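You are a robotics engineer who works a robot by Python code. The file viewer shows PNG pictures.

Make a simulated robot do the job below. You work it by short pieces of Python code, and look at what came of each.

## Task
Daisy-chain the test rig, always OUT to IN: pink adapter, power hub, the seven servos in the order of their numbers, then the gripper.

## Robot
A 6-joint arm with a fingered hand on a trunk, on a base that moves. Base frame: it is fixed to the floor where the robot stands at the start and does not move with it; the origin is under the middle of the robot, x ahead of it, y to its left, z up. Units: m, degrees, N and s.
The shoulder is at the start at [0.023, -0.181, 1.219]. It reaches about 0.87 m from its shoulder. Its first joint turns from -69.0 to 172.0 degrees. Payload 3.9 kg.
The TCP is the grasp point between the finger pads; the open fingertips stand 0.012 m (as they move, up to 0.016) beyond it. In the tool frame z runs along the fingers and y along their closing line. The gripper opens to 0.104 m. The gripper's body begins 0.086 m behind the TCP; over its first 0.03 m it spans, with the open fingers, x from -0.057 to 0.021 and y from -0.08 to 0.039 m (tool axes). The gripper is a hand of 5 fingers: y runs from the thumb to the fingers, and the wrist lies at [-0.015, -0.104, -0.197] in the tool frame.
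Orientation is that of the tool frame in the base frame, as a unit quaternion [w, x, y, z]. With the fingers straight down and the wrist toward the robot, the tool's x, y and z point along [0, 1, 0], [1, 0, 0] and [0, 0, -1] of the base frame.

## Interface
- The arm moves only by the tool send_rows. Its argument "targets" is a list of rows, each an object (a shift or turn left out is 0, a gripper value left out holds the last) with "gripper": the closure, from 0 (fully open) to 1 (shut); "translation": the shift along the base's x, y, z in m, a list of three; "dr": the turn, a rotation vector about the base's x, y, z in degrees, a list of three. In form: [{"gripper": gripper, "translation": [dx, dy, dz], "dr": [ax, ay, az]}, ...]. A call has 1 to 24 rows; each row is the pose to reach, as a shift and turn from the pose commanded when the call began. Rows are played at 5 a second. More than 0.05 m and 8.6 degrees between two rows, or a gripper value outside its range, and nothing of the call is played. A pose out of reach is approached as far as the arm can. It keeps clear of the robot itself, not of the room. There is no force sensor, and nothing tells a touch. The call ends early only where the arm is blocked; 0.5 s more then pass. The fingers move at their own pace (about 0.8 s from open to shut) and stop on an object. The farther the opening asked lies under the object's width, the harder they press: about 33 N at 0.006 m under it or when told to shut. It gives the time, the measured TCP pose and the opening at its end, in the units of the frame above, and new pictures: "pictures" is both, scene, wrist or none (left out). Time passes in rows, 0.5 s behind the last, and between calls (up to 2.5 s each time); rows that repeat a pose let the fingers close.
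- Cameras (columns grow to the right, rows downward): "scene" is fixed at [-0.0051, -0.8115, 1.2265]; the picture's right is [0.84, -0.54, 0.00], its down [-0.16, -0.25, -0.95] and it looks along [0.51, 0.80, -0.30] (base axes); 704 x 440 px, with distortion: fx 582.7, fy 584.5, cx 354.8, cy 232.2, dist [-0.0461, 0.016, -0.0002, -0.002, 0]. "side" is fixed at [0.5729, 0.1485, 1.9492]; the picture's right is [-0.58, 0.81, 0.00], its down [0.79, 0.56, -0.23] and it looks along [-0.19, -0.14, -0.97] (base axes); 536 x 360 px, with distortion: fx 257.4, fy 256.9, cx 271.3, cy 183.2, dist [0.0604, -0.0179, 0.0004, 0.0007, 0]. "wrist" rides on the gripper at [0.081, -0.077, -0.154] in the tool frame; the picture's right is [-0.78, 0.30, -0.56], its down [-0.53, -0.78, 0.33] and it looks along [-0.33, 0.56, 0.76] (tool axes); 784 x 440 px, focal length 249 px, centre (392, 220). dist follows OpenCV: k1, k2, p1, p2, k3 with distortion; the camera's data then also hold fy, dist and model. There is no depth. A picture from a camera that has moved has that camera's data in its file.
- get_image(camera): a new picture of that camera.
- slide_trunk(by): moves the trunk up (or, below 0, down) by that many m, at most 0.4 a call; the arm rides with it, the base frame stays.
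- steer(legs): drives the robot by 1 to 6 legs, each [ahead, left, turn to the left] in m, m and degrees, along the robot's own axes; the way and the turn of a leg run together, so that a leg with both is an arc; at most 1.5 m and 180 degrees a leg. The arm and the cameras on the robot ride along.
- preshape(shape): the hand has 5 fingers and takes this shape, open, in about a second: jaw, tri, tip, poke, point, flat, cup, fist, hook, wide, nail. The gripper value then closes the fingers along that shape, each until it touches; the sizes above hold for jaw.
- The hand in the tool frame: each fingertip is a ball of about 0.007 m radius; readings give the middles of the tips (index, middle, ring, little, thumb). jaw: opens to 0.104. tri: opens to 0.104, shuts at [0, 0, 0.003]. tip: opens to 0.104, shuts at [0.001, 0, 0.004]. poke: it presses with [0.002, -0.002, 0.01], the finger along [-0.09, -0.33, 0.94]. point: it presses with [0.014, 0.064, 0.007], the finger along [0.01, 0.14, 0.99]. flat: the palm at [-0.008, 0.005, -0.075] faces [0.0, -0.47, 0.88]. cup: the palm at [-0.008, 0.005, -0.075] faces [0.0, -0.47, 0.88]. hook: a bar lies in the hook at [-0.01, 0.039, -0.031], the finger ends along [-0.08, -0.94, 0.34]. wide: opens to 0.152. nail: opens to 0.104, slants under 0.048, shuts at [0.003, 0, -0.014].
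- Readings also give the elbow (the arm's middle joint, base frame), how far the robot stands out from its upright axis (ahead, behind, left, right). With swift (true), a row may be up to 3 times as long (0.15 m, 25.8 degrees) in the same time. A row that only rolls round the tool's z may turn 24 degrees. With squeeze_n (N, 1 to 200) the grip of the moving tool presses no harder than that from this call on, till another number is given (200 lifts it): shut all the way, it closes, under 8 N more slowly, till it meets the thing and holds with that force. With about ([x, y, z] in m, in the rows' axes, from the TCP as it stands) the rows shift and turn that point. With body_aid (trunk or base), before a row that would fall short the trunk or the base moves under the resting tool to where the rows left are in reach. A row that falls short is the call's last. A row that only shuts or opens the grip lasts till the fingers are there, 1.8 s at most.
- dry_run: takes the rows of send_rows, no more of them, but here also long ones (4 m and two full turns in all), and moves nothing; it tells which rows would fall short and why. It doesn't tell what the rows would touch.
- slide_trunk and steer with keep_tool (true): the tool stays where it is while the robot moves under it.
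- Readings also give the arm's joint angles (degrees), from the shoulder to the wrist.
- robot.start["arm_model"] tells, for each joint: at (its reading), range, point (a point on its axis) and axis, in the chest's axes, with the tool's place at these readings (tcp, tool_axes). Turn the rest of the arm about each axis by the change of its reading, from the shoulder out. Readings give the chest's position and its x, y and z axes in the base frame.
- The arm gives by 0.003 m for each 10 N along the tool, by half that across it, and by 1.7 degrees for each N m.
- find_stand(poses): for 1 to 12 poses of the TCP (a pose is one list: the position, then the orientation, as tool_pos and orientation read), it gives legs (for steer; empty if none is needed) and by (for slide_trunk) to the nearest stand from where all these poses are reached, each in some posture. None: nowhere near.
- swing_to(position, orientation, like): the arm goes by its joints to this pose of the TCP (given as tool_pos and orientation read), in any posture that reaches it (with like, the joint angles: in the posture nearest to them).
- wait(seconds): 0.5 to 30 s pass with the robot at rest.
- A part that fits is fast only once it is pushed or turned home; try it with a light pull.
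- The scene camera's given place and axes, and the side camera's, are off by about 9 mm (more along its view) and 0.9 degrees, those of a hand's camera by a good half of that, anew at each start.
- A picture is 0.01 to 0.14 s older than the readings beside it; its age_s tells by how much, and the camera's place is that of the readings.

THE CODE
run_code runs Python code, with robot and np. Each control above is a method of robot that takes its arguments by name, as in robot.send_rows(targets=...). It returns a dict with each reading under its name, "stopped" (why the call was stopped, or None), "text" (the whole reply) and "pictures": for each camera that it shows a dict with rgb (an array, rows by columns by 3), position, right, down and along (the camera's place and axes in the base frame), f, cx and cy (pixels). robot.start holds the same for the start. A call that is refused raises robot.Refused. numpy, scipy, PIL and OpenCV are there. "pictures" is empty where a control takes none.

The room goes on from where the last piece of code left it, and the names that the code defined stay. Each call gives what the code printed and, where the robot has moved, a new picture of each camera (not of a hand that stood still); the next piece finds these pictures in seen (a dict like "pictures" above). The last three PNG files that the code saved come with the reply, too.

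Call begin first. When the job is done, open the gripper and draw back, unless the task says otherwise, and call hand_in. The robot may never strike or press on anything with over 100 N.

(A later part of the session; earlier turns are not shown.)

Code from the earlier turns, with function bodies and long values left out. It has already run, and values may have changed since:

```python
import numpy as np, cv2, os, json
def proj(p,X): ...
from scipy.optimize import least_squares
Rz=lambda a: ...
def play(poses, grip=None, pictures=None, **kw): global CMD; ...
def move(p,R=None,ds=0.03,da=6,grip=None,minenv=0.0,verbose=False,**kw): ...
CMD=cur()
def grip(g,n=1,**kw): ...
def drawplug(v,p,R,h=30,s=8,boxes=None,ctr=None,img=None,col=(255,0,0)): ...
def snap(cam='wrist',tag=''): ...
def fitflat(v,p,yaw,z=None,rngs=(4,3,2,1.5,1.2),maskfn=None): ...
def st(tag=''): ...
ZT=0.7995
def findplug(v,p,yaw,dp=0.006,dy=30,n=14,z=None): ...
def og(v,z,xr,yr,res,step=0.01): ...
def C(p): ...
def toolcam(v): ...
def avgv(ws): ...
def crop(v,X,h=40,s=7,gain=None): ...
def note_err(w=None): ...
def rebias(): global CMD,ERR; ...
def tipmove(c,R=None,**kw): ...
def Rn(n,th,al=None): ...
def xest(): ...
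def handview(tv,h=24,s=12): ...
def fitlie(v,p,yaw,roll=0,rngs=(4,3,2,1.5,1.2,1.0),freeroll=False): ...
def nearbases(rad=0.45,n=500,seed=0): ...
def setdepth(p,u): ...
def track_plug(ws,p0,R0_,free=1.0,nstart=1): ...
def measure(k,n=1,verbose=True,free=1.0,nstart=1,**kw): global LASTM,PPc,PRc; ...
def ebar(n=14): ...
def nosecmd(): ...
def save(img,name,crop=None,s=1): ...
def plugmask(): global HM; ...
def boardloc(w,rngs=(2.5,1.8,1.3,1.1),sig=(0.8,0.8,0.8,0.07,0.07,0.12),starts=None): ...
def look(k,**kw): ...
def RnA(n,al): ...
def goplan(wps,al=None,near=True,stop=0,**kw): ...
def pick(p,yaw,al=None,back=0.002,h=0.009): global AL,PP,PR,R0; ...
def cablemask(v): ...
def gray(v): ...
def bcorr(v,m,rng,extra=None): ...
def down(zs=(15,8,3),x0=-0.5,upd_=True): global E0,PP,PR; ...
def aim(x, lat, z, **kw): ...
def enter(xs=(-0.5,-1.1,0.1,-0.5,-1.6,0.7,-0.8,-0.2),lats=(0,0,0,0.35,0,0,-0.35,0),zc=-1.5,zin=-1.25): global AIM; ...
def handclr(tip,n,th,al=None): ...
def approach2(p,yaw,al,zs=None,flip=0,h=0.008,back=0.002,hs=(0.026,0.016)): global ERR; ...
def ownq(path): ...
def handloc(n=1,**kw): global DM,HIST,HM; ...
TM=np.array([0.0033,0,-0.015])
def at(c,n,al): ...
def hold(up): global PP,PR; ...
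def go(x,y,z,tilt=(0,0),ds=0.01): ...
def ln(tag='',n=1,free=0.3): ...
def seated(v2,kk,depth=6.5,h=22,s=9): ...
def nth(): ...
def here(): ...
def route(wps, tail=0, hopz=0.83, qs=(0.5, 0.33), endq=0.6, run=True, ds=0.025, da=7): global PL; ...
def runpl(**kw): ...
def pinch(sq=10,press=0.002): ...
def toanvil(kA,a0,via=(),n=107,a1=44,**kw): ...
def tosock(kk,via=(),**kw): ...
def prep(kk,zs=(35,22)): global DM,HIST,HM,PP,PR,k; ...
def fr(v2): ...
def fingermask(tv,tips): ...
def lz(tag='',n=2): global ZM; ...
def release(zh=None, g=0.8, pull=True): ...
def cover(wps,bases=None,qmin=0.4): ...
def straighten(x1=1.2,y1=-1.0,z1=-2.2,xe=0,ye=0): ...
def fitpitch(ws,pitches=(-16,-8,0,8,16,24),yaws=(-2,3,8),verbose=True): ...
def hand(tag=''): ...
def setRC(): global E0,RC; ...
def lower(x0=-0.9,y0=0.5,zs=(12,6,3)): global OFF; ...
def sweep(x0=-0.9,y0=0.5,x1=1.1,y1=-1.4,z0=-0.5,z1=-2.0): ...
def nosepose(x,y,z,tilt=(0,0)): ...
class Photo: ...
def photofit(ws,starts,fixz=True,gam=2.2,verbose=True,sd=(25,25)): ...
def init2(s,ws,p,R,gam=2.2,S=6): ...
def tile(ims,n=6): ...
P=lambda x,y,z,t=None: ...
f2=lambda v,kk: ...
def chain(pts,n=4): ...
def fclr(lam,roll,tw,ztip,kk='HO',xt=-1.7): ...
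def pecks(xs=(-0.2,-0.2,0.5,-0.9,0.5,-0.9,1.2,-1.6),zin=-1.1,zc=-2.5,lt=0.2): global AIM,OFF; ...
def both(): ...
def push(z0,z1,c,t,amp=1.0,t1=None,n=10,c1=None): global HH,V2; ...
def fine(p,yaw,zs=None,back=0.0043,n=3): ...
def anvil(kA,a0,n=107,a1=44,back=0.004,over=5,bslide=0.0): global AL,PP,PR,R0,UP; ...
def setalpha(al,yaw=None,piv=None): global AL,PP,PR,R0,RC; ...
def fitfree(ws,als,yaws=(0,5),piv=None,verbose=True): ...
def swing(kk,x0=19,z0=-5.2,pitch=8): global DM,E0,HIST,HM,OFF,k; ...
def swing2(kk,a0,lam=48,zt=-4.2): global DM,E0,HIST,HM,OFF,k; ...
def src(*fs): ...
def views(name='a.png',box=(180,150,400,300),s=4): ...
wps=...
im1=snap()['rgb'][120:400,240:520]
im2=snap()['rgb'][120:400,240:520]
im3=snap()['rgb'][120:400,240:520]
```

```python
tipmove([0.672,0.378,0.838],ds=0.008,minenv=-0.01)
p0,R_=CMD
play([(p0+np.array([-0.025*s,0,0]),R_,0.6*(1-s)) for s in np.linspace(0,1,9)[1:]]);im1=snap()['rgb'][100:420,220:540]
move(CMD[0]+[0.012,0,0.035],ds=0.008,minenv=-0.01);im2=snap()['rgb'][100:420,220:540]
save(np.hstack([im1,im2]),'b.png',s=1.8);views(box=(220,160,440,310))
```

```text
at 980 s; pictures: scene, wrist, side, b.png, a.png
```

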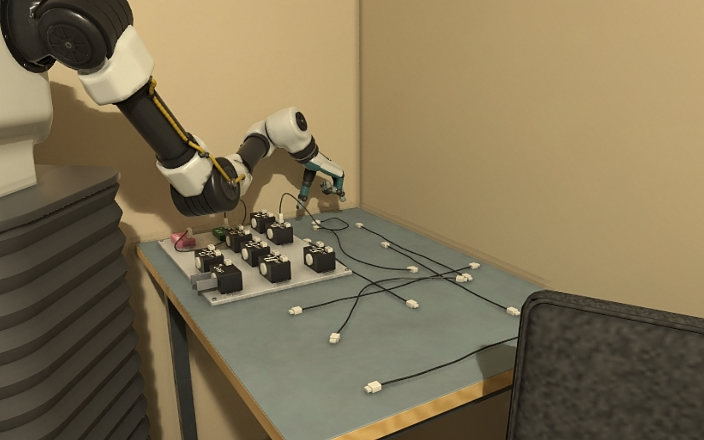

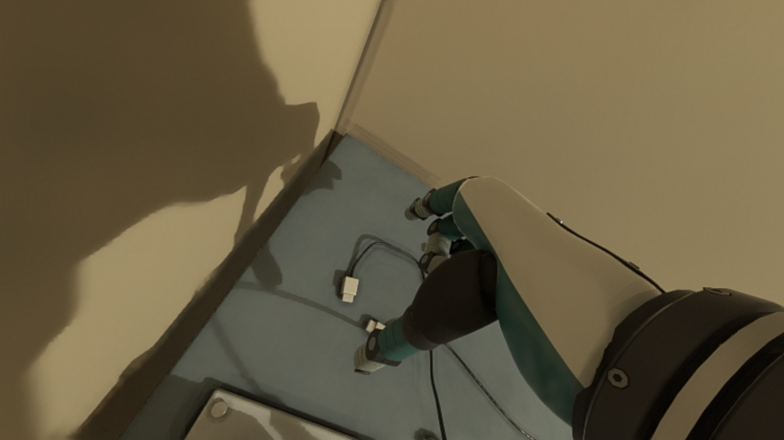

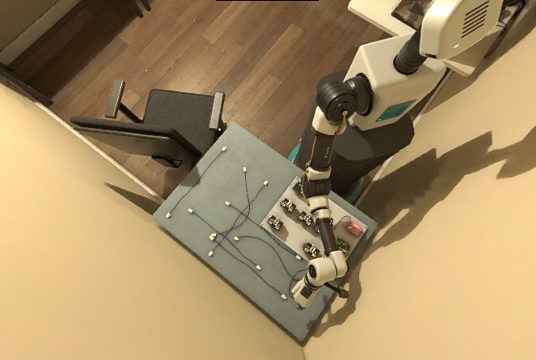

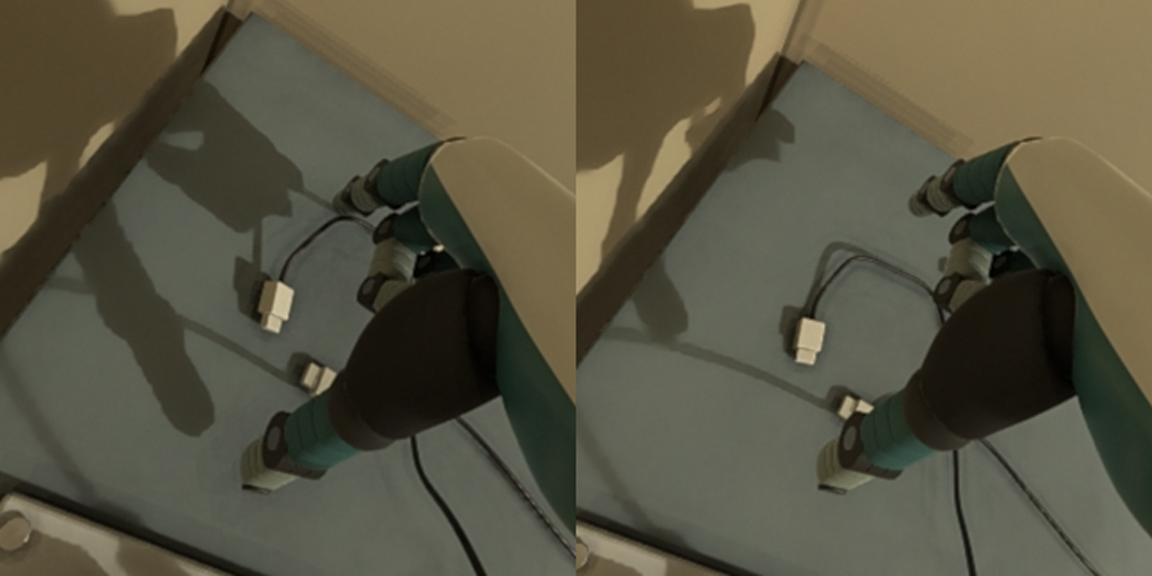

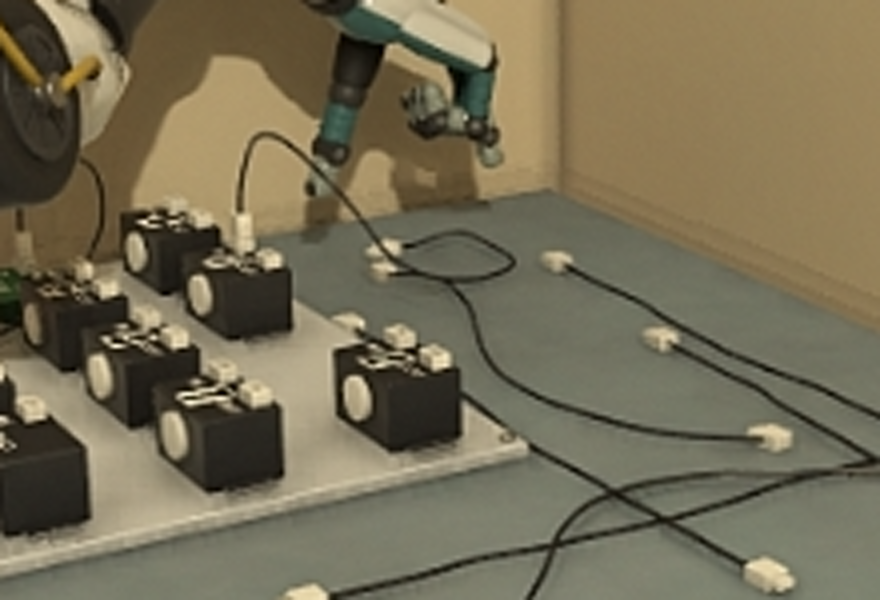

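```python
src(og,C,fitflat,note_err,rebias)
w=snap();v=C(w)
p=og(v,349,289,ZT+0.004) if og.__code__.co_argcount==4 else None
print(p)
```

```text
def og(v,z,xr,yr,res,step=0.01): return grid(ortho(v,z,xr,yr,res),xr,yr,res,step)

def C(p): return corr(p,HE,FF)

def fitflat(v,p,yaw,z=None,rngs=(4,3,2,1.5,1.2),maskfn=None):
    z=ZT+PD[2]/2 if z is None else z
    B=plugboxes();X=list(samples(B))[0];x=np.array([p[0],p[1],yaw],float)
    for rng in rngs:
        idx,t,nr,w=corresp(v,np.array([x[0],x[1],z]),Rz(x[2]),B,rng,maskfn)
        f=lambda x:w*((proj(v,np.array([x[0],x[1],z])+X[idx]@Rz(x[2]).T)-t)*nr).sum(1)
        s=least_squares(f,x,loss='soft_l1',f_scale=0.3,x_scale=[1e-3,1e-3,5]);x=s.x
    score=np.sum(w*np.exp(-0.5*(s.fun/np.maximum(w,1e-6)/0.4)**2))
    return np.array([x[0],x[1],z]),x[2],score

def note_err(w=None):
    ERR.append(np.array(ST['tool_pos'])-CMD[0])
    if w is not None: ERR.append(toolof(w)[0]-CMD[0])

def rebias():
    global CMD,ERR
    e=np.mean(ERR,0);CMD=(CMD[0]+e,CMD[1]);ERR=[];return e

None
at 982 s; pictures: none, as the robot has not moved
```

```python
def unp(v,u,vv,z):
    s=least_squares(lambda x:proj(v,np.array([x[0],x[1],z]))[0]-[u,vv],v['position'][:2]+v['along'][:2]*(z-v['position'][2])/v['along'][2]);return np.r_[s.x,z]
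p=unp(v,349.5,287,ZT+0.004);p1=unp(v,347,298,ZT+0.004);yaw=np.degrees(np.arctan2(*(p1-p)[1::-1]));print(p,yaw)
p,yaw,s_=findplug(v,p,yaw,0.003,25);print(p,yaw,s_)
save(drawplug(v,p,Rz(yaw),h=30,s=8),'a.png')
save(og(v,ZT+0.003,(0.55,0.78),(0.25,0.47),0.0003),'b.png')
for al in (0,10,20,26,32): print(al,cover([[p[0],p[1],0.807,yaw%360,-al],[p[0],p[1],0.84,yaw%360,-al]]),np.round(handclr([p[0],p[1],0.807],yaw,-al,0),3))
```

```text
[0.6505 0.3904 0.8035] -169.60182597999102
[0.6514 0.3909 0.8033] -167.10704805229003 49.537237417718615
0 [ 7 14] [ 0.011 11.   ]
10 [1 3] [ 0.011 11.   ]
20 [0 0] [0.01 9.  ]
26 [0 0] [0.004 9.   ]
32 [0 0] [-0.001  9.   ]
at 982 s; pictures: a.png, b.png
```

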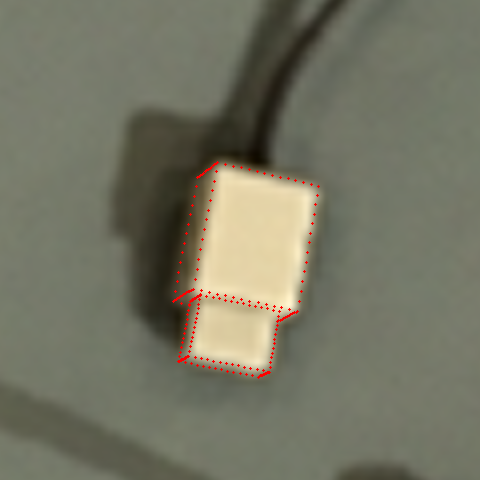

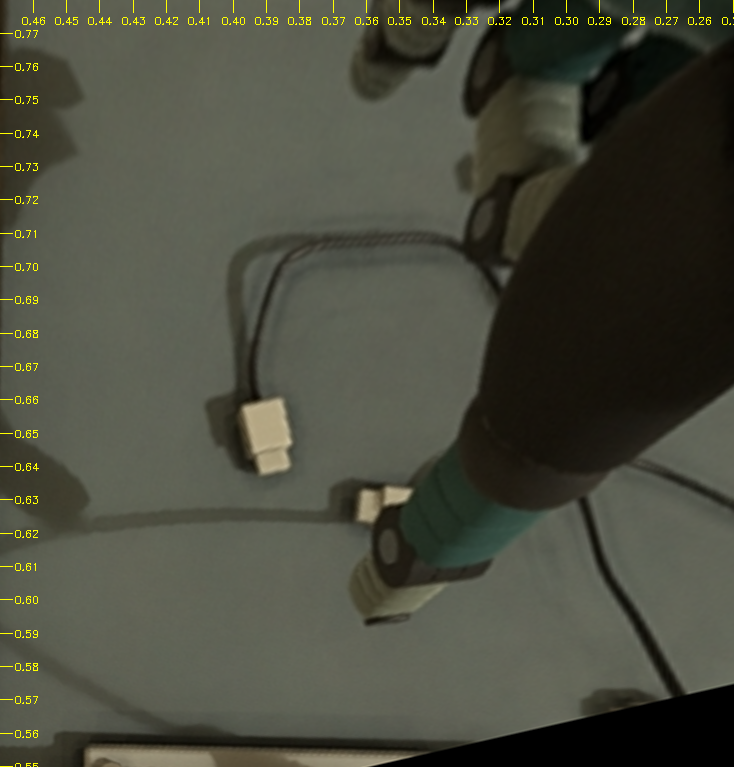

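```python
grip(0.77,3);yaw=yaw%360
route([[0.651,0.385,0.88,140,0],[p[0],p[1],0.838,yaw,0],[p[0],p[1],0.807,yaw,0],[p[0],p[1],0.84,yaw,0]],tail=2,hopz=0.83)
w=snap();p,yaw,s_=findplug(C(w),p,yaw,0.003,12);print(p,yaw,s_)
save(drawplug(C(w),p,Rz(yaw),h=30,s=8),'a.png')
```

```text
base [-0.03  0.17 50.6   1.25] poses 0 9 u 0.86 [ 31.  14.  73. -10. -72.  50.] [ 39.  25.  62.  43. -72. -38.]
base [-0.    0.09 62.96  1.17] poses 9 14 u 0.91 [ 33.  38.  84.  47. -78. -16.] [ 44.  37.  67.  59. -86. -51.]
planned in 4 s
hop to [-0.     0.081 63.1    1.169] want [-0.001  0.086 62.957  1.17 ] u 0.85 tool moved [-1.2 -1.5  0.1] q [ 32.  39.  87.  47. -78. -14.]
[0.6508 0.3926 0.8033] 193.24604423740792 58.78159393013218
at 997 s; pictures: scene, wrist, side, a.png
```

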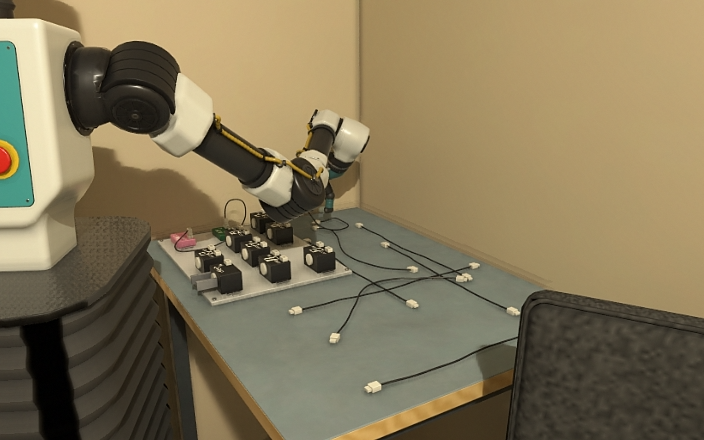

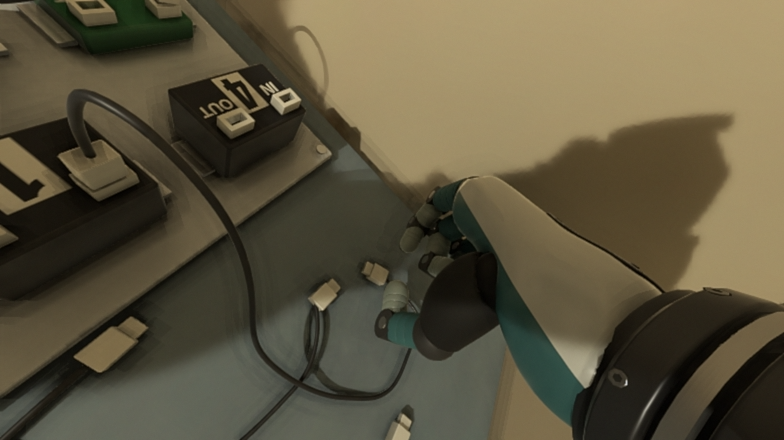

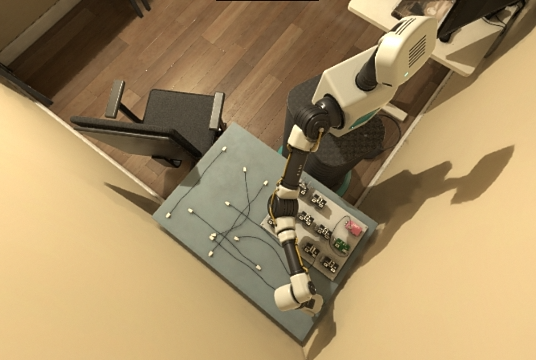

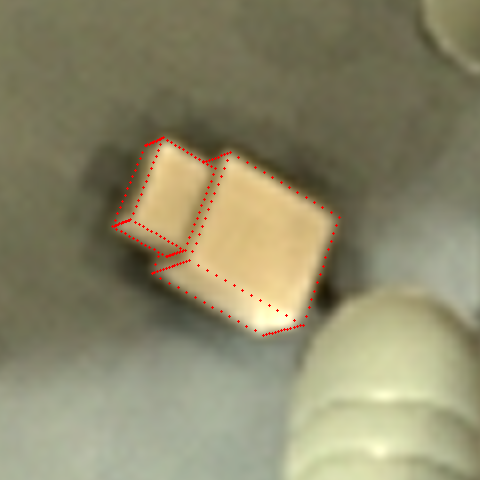

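```python
p,yaw=approach2(p,yaw,0,back=0.0022,h=0.008)
a=fine(p,yaw,back=0.0022,n=2)
pinch(10,0.002);st('up')
ws=[snap(),snap()];tv=toolcam(avgv(ws));save(np.hstack([a,crop(tv,TM,26,7)[0]]),'a.png')
```

```text
plug [0.6515 0.3919 0.8033] 192.9 spread [0.32 0.11 0.  ] scores [65, 58] bias [-0.1  0.6 -1.6]
down dp [-0.9 -0.3  0.8] w 0.0242 [0.0029, 0.0189, -0.0133] [0.0025, -0.0202, -0.0146]
tip mid rel plug [-1.1 -0.4  5. ] 192.7 68
tip mid rel plug [-2.1  0.1  5. ] 193.0 61
shut dp [ 1.  -1.   1.9] w 0.0088 [0.0029, 0.0099, -0.0139] [0.0031, -0.0121, -0.0161]
up dp [-0.3 -1.   1.3] w 0.0084 [0.0029, 0.0099, -0.0139] [0.0031, -0.0121, -0.0161]
at 1005 s; pictures: scene, wrist, side, a.png
```

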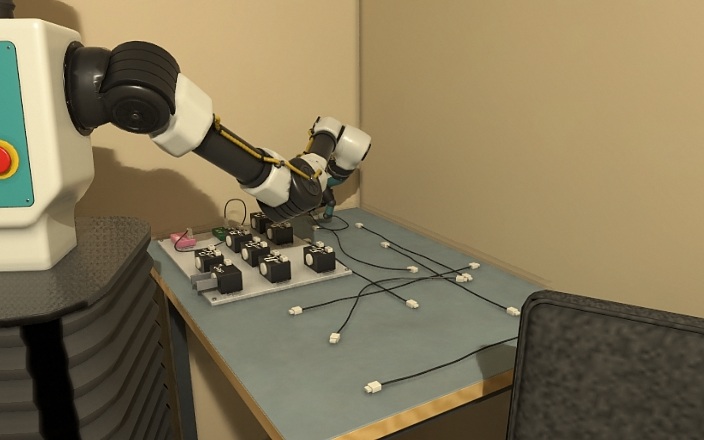

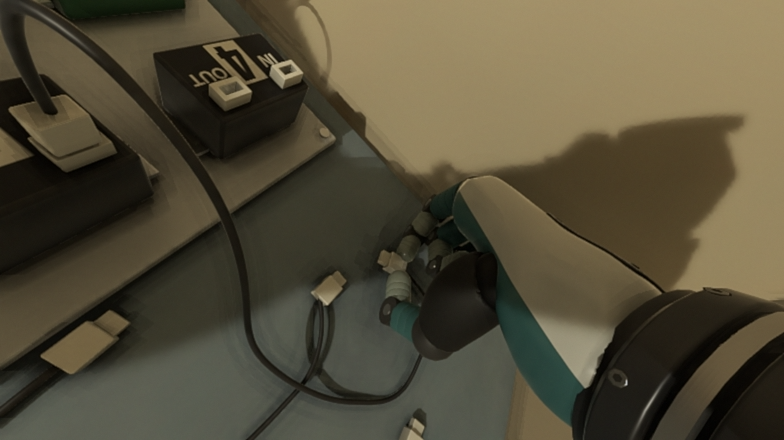

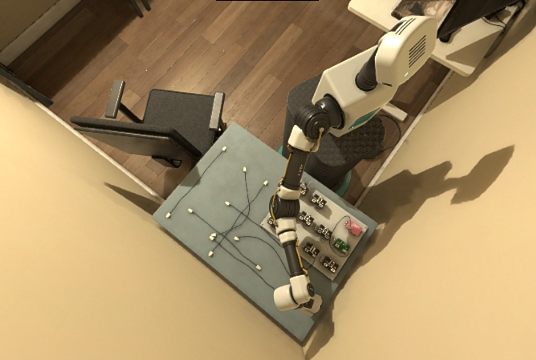

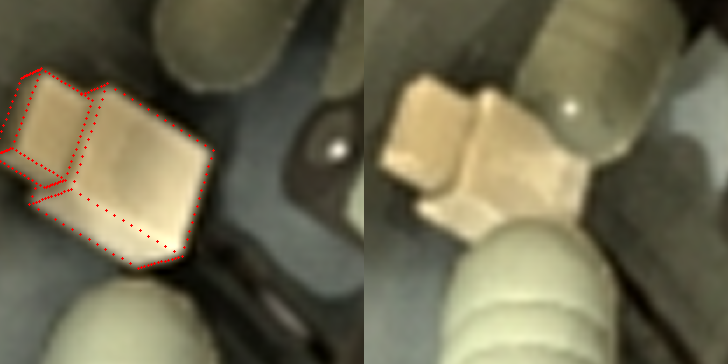

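```python
toanvil('1O',0,via=[[0.651,0.385,0.87,190,0],[0.62,0.31,0.90,135,0],[0.56,0.275,0.90,110,0]]);st();views()
```

```text
base [-0.    0.08 63.1   1.17] poses 0 4 u 1.3 [ 43.  36.  64.  59. -84. -53.] [ 28.  47.  92.  58. -78. -16.]
base [-0.04  0.14 54.34  1.25] poses 4 20 u 1.2 [ 38.  31.  65.  49. -76. -40.] [-19.  47. 112.  26. -32.  79.]
planned in 6 s
hop to [-0.036  0.138 54.     1.25 ] want [-0.039  0.137 54.337  1.25 ] u 0.94 tool moved [-0.7 -2.9 -2.2] q [ 36.  31.  69.  49. -76. -38.]
 dp [-1.4 -0.1  2.1] w 0.0084 [0.0029, 0.0099, -0.0139] [0.0031, -0.0121, -0.0161]
at 1016 s; pictures: scene, wrist, side, a.png
```

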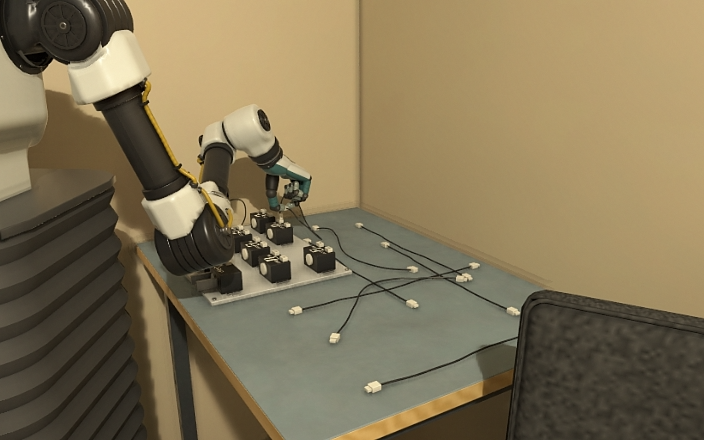

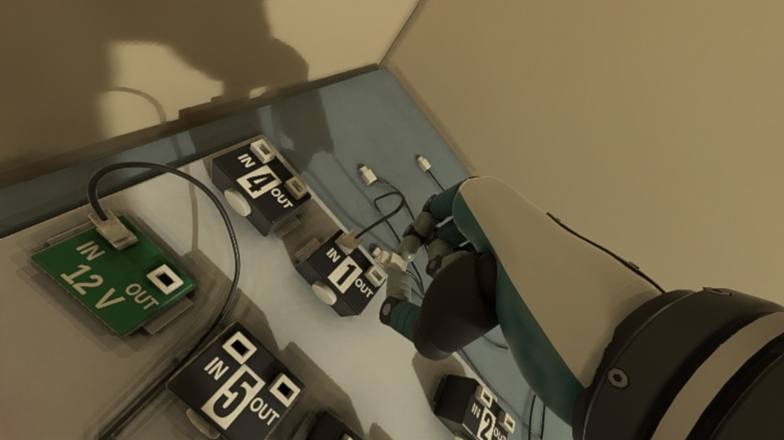

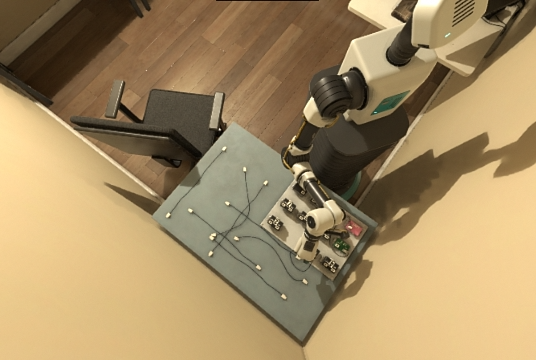

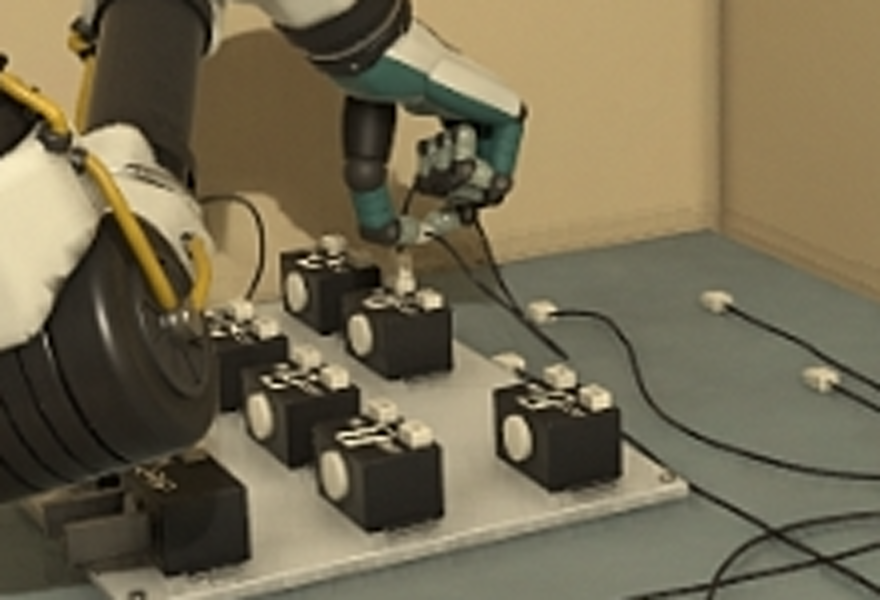

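```python
im=anvil('1O',0);save(im,'a.png')
PIV=0.002
ws=[snap() for i in range(3)];out,tv=fitfree(ws,(22,28,34,39,44,50))
ims=[drawplug(tv,o[2],o[3],h=22,s=7,ctr=TM+[0.005,0,0.003]) for o in out];c_=crop(tv,TM+[0.005,0,0.003],22,7)[0]
save(np.vstack([np.hstack(ims[:3]+[c_]),np.hstack(ims[3:]+[c_])]),'b.png')
```

```text
hover dp [-1.   2.1  0.7] w 0.0084 [0.0029, 0.0099, -0.0139] [0.0031, -0.0121, -0.0161]
loc e [-1.3  1.5  0.4] d [ 0.2 -1.3 -0.6  0.   0.   0.1] (79, 100, array([0.07, 0.1 , 0.15, 0.06, 0.09, 0.04]))
loc e [-1.   1.3  0.7] d [-1.  -1.8  0.4  0.1  0.   0. ] (87, 107, array([0.05, 0.08, 0.13, 0.05, 0.1 , 0.03]))
loc e [-0.7  1.2  2.4] d [-0.5 -0.9  0.8  0.   0.   0.2] (60, 73, array([0.14, 0.19, 0.32, 0.1 , 0.1 , 0.07]))
tip mid over rim [ 0.7 -1.   5.5] lag 1.8
loc e [-0.3  0.9  2.1] d [-0.5 -1.   0.6  0.   0.   0.2] (62, 74, array([0.14, 0.18, 0.31, 0.09, 0.1 , 0.07]))
up 11.5
PP [  5.51   0.57 -10.68] rpy [0.1 0.1 2.2] mid [-4.6  0.7  1.6] score 18 [13, 11, 18, 9, 18, 17]
lifted dp [-0.7  0.6  0.8] w 0.0067 [0.0042, 0.0106, -0.0134] [0.0032, -0.0117, -0.0152]
22 9.7 [  4.7   1.5 -13.7] mid [-1.8  1.4  0.7] yaw -3.8
28 11.5 [  5.3  -0.6 -12.8] mid [-2.8 -0.6  1. ] yaw 1.0
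34 16.6 [  5.3  -0.7 -12.5] mid [-3.1 -0.8  1. ] yaw -1.6
39 8.2 [  3.4  -0.6 -14.1] mid [-0.7 -0.5  0.7] yaw 5.3
44 11.5 [  3.9   0.8 -13.3] mid [-1.5  1.   0.8] yaw 5.5
50 11.8 [  3.9   1.1 -13. ] mid [-1.8  1.2  0.8] yaw 5.5
at 1026 s; pictures: scene, wrist, side, a.png, b.png
```

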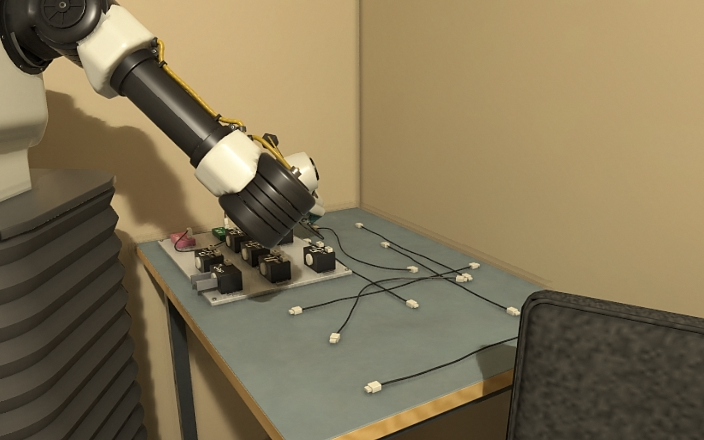

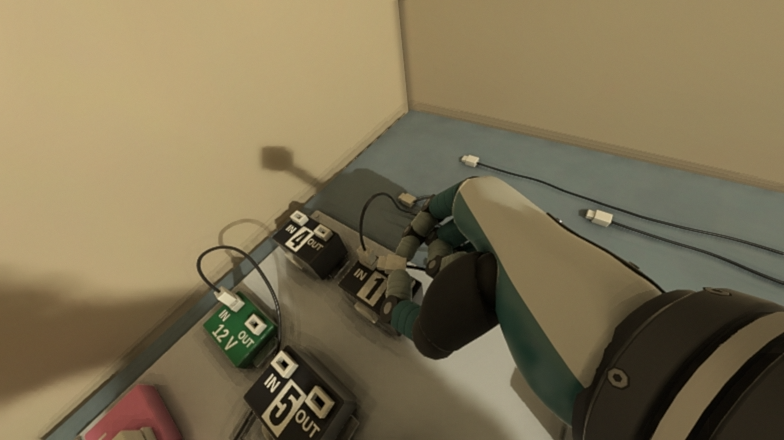

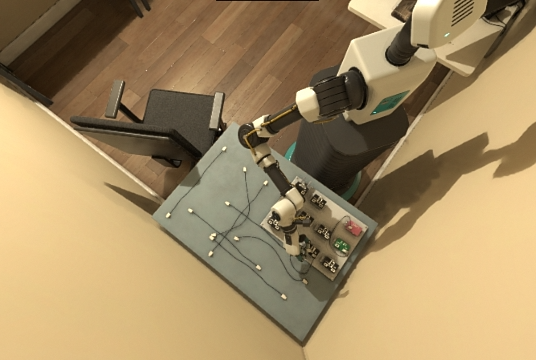

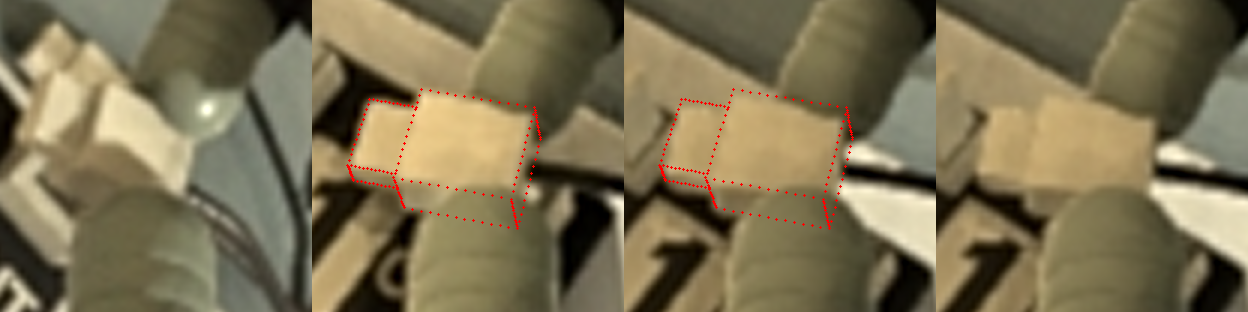

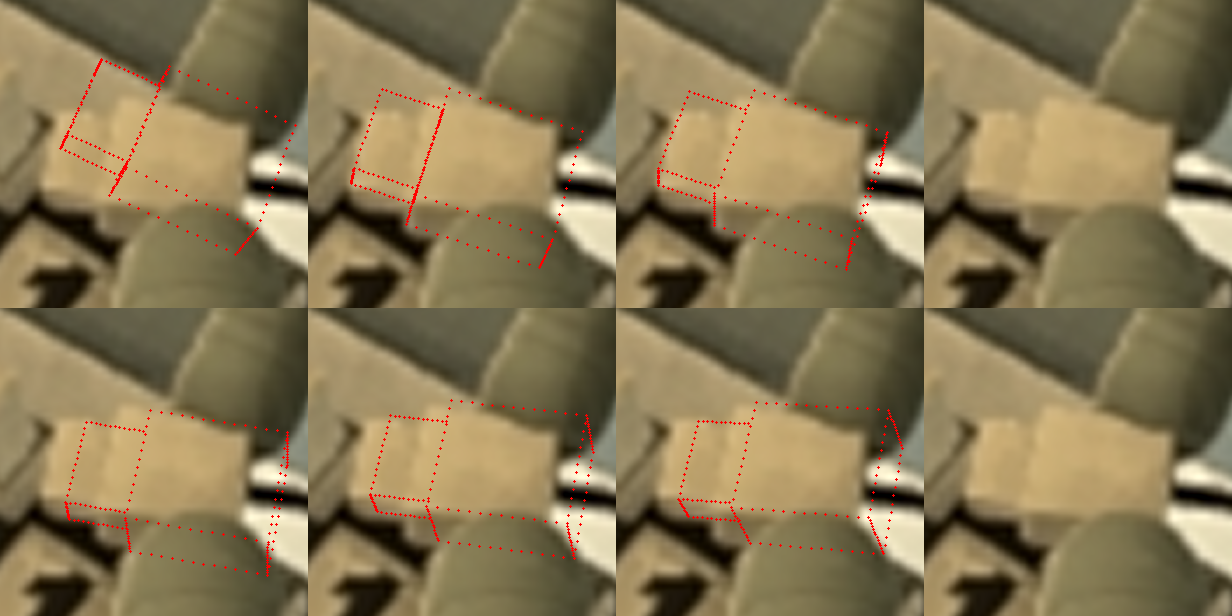

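```python
PIV=0.0052
ws=[snap() for i in range(3)];out,tv=fitfree(ws,(28,33,38,43,48),yaws=(2,7))
ims=[drawplug(tv,o[2],o[3],h=22,s=7,ctr=TM+[0.005,0,0.003]) for o in out];c_=crop(tv,TM+[0.005,0,0.003],22,7)[0]
save(np.vstack([np.hstack(ims[:3]),np.hstack(ims[3:]+[c_])]),'b.png');grip(1.0,1);st()
```

```text
28 11.2 [  6.4  -0.2 -12.9] mid [-3.7  0.3  0.4] yaw 7.1
33 11.2 [  7.6  -0.4 -11.1] mid [-5.7  0.9  0.9] yaw 12.4
38 18.2 [  5.9  -0.2 -12.2] mid [-3.8  0.4  0.6] yaw 8.4
43 20.8 [  5.6   0.1 -11.8] mid [-3.9  0.6  0.8] yaw 6.7
48 20.6 [  5.6   0.3 -11.2] mid [-4.3  0.7  0.9] yaw 4.1
 dp [-0.6  0.6  0.8] w 0.0067 [0.0042, 0.0106, -0.0134] [0.0032, -0.0117, -0.0152]
at 1026 s; pictures: scene, wrist, side, b.png
```

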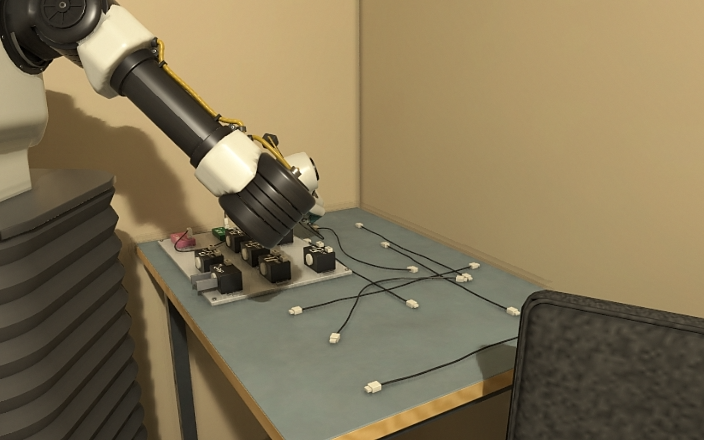

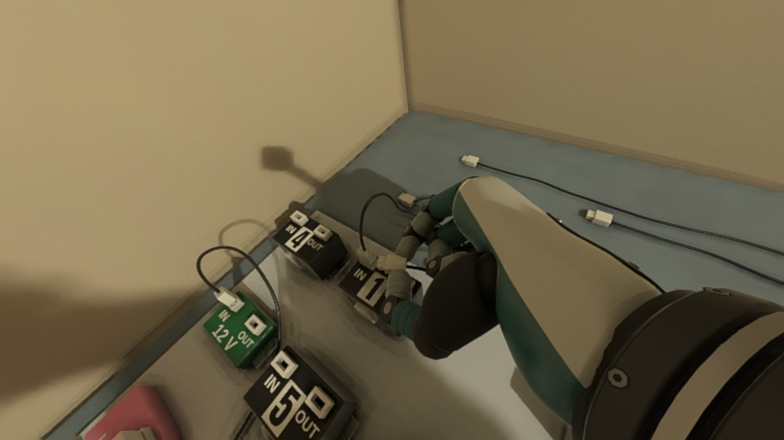

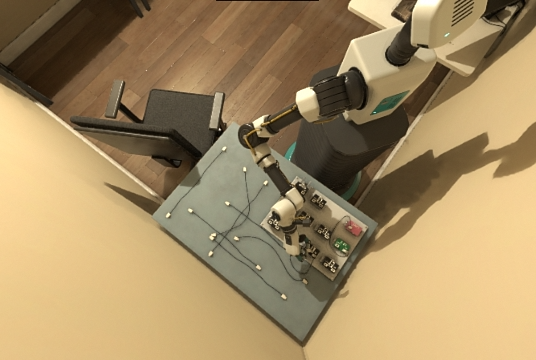

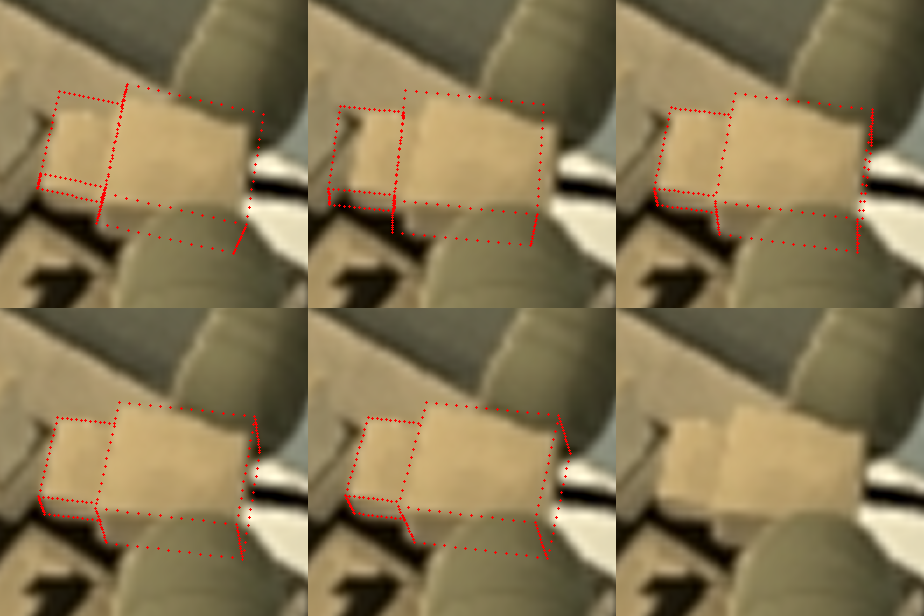

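```python
PIV=0.004;PP,PR=out[2][2],out[2][3];setalpha(40,yaw=6)
tosock('HO',via=[[0.535,0.28,0.925,107,-35],[0.56,0.33,0.95,130,-10],[0.50,0.355,0.95,165,20]])
ws=[snap() for i in range(3)];out,tv=fitfree(ws,(28,33,38,43,48),yaws=(2,7))
ims=[drawplug(tv,o[2],o[3],h=22,s=7,ctr=TM+[0.005,0,0.003]) for o in out];c_=crop(tv,TM+[0.005,0,0.003],22,7)[0]
save(np.vstack([np.hstack(ims[:3]),np.hstack(ims[3:]+[c_])]),'b.png');views()
```

```text
base [-0.04  0.14 54.    1.25] poses 0 1 u 1.11 [-20.  47. 112.  26. -30.  79.] [-20.  53. 115.  25. -36.  84.]
base [-0.15 -0.04 76.04  1.25] poses 1 18 u 0.97 [ -9.  59.  87.  34. -30.  87.] [ 15.  17.  78. -22. -43. -17.]
planned in 8 s
hop to [-0.155 -0.034 75.7    1.25 ] want [-0.153 -0.042 76.038  1.25 ] u 0.94 tool moved [ 1.8 -2.1  2.6] q [-11.  61.  88.  32. -29.  91.]
hover dp [-2.  -0.5 -0.6] w 0.0068 [0.0042, 0.0106, -0.0134] [0.0027, -0.0122, -0.0152]
28 23.5 [  6.6  -0.9 -12.3] mid [-4.3 -0.3  0.9] yaw 8.6
33 21.4 [  6.4  -0.6 -12. ] mid [-4.3 -0.   0.8] yaw 8.0
38 30.2 [  6.2  -0.5 -11.7] mid [-4.4 -0.   0.8] yaw 5.8
43 34.5 [  6.2  -0.2 -11.3] mid [-4.7  0.1  0.8] yaw 4.2
48 32.3 [  6.1   0.  -10.9] mid [-5.   0.3  0.7] yaw 2.6
at 1038 s; pictures: scene, wrist, side, b.png, a.png
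```

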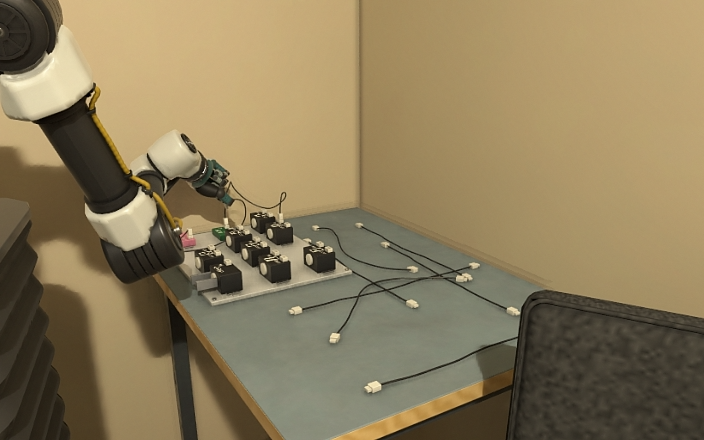

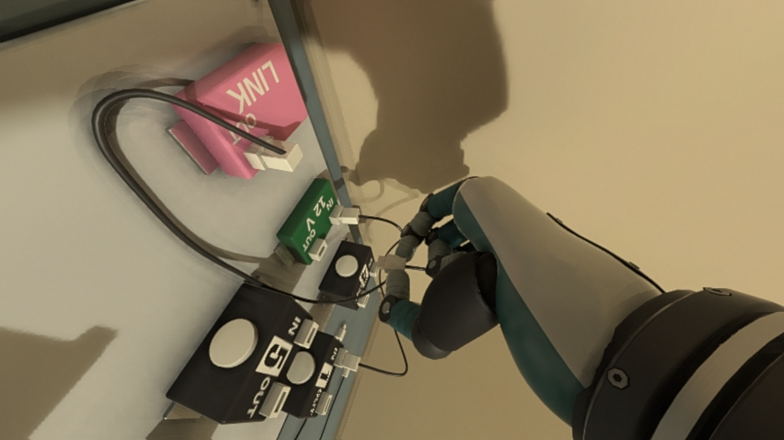

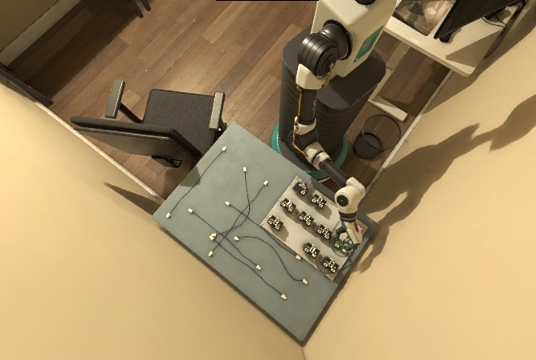

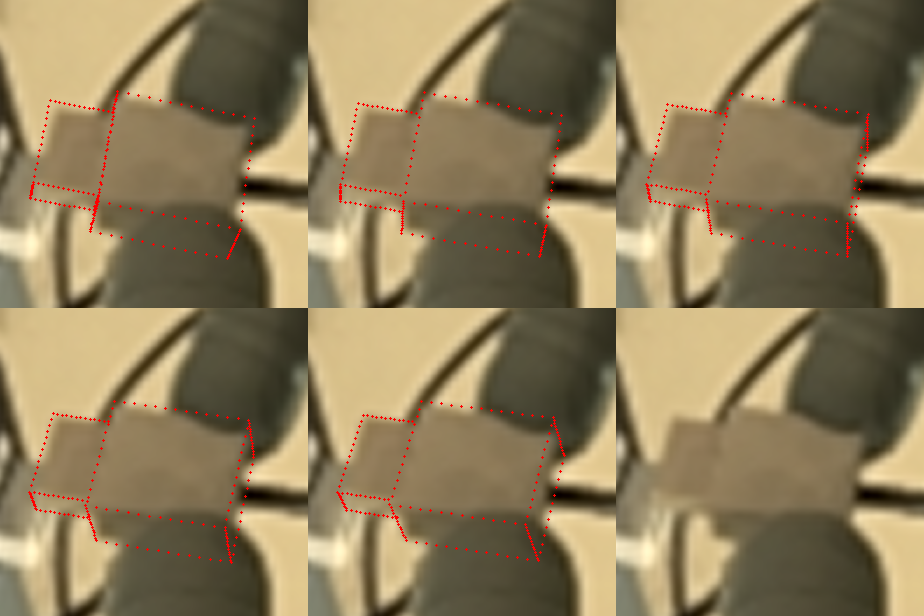

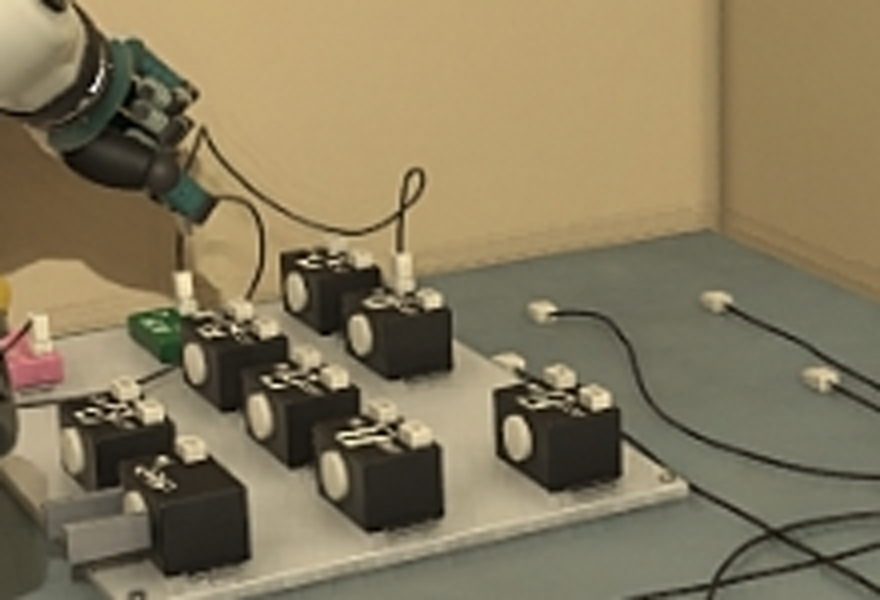

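```python
PIV=0.0046;PP,PR=out[3][2],out[3][3];setalpha(41.5,yaw=4.7);TI=(4,7,1)
im=prep('HO');save(im,'a.png')
im=lower();h,v2=hand();save(np.hstack([im,cv2.resize(f2(v2,'HO'),(388,352)),cv2.resize(f2(v2,'HI'),(388,352))]),'b.png')
```

```text
rel [-6.96 -1.54 47.71] lat 1.65 ang [-5.3 -0.9 -0.3] | e [-2.27 -0.9  -0.63] d [-0.6 -0.5  0.9] 61 0.4 | plug 35 [-0.07 -0.   -0.06] 0.5 w 0.0068
rel [ 0.3  -0.79 34.48] lat -0.94 ang [-0.8  0.5  0.1] | e [-1.86 -1.63 -1.14] d [-1.9 -1.7  0.2] 52 0.38 | plug 32 [-0.03  0.12 -0.03] 1.2 w 0.0068
rel [ 0.23  0.32 23.01] lat 0.20 ang [ 0.4 -0.7  0.6] | e [-1.8  -1.43 -0.17] d [-0.6 -2.2  0.6] 30 0.44 | plug 30 [-0.06  0.19 -0.05] 1.0 w 0.0068
PP [  6.2   -0.12 -11.39] yaws [np.float64(5.2), np.float64(5.9), np.float64(5.7)]
12 aim [-0.9  0.5 12. ] at [-1.45  0.29 12.77] lat 1.10 lag [-0.6 -0.2  0.1] plug [-0.4  0.3 -0.4] w 0.0062
6 aim [-0.9  0.5  6. ] at [-0.64 -0.41  5.94] lat -0.05 lag [ 0.2 -0.7 -0.7] plug [-0.5 -0.  -0.4] w 0.0061
3 aim [-0.9  0.5  3. ] at [-1.24  1.32  1.98] lat 2.01 lag [-0.2  0.9 -0.3] plug [ 0.6 -0.1  0.5] w 0.0061
air aim [-0.9  0.5  1.8] at [-0.7   0.88  1.88] lat 1.27 lag [0.3 0.6 0.2] plug [ 0.2 -0.2  0.1] w 0.0061
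 lag [0.4 0.6 0.2] hand [-0.54  1.    2.05] (21, 29) [0.56 0.11 0.24] 0.0061
at 1043 s; pictures: scene, wrist, side, a.png, b.png
```

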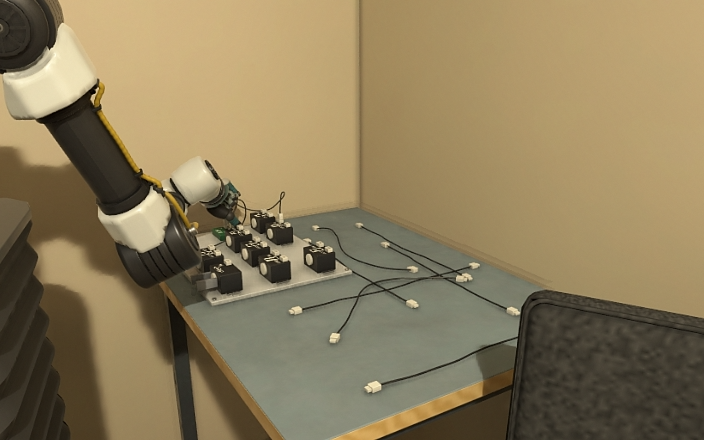

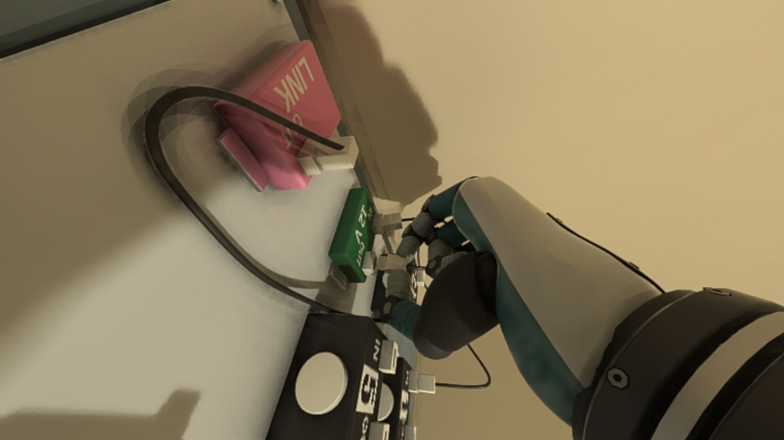

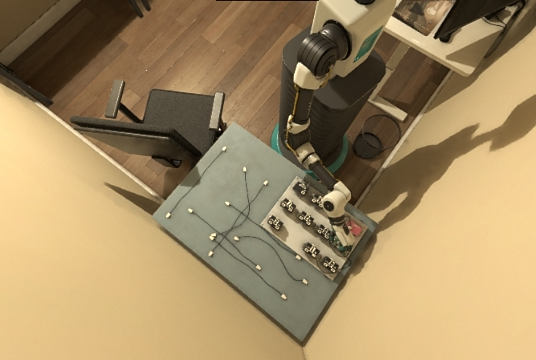

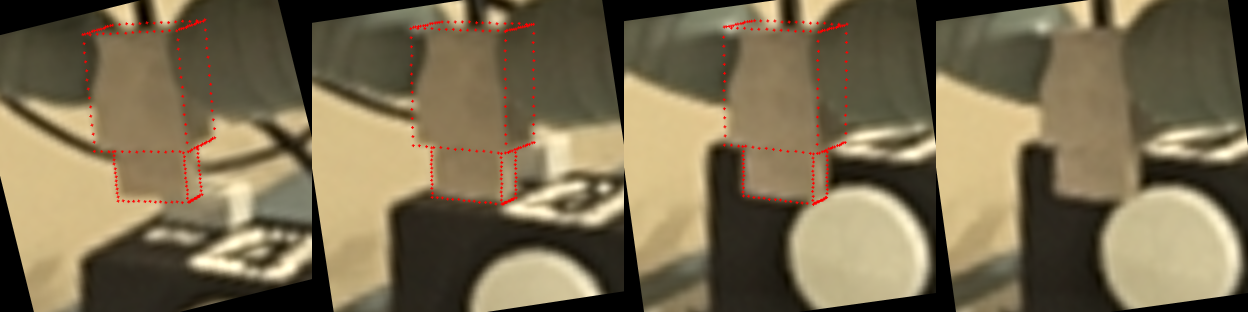

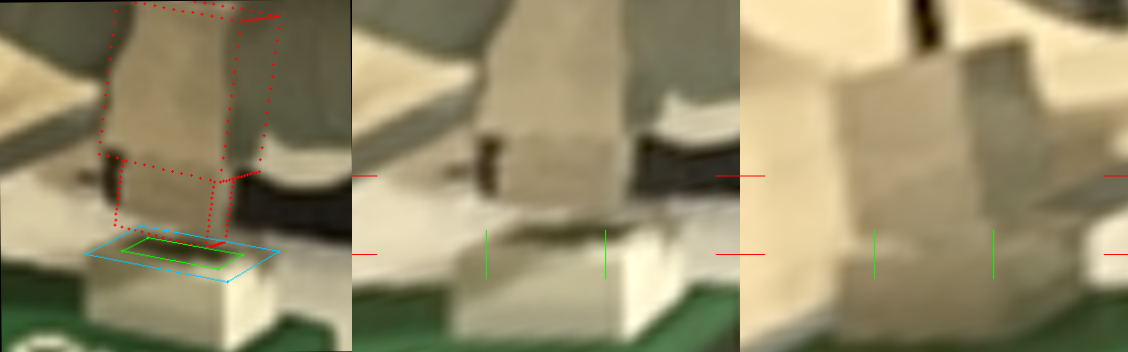

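```python
z,im=sweep();h,v2=hand();save(np.hstack([im,cv2.resize(f2(v2,'HO'),(388,352))]),'a.png')
```

```text
touch aim [-1.   0.3 -0.5] at [-1.12 -0.1  -0.03] lat 0.53 lag [-0.1  0.2  0.8] plug [ 0.2 -0.6  0.2] w 0.0061
swept aim [ 1.  -1.6 -2. ] at [ 0.41 -0.38  0.34] lat -0.62 lag [-0.7  0.6  1.3] plug [-0.7  0.9 -0.6] w 0.0062
 lag [-0.7  0.6  1.2] hand [ 0.22 -1.06 -0.74] (18, 26) [0.74 0.13 0.26] 0.0062
at 1046 s; pictures: scene, wrist, side, a.png
```

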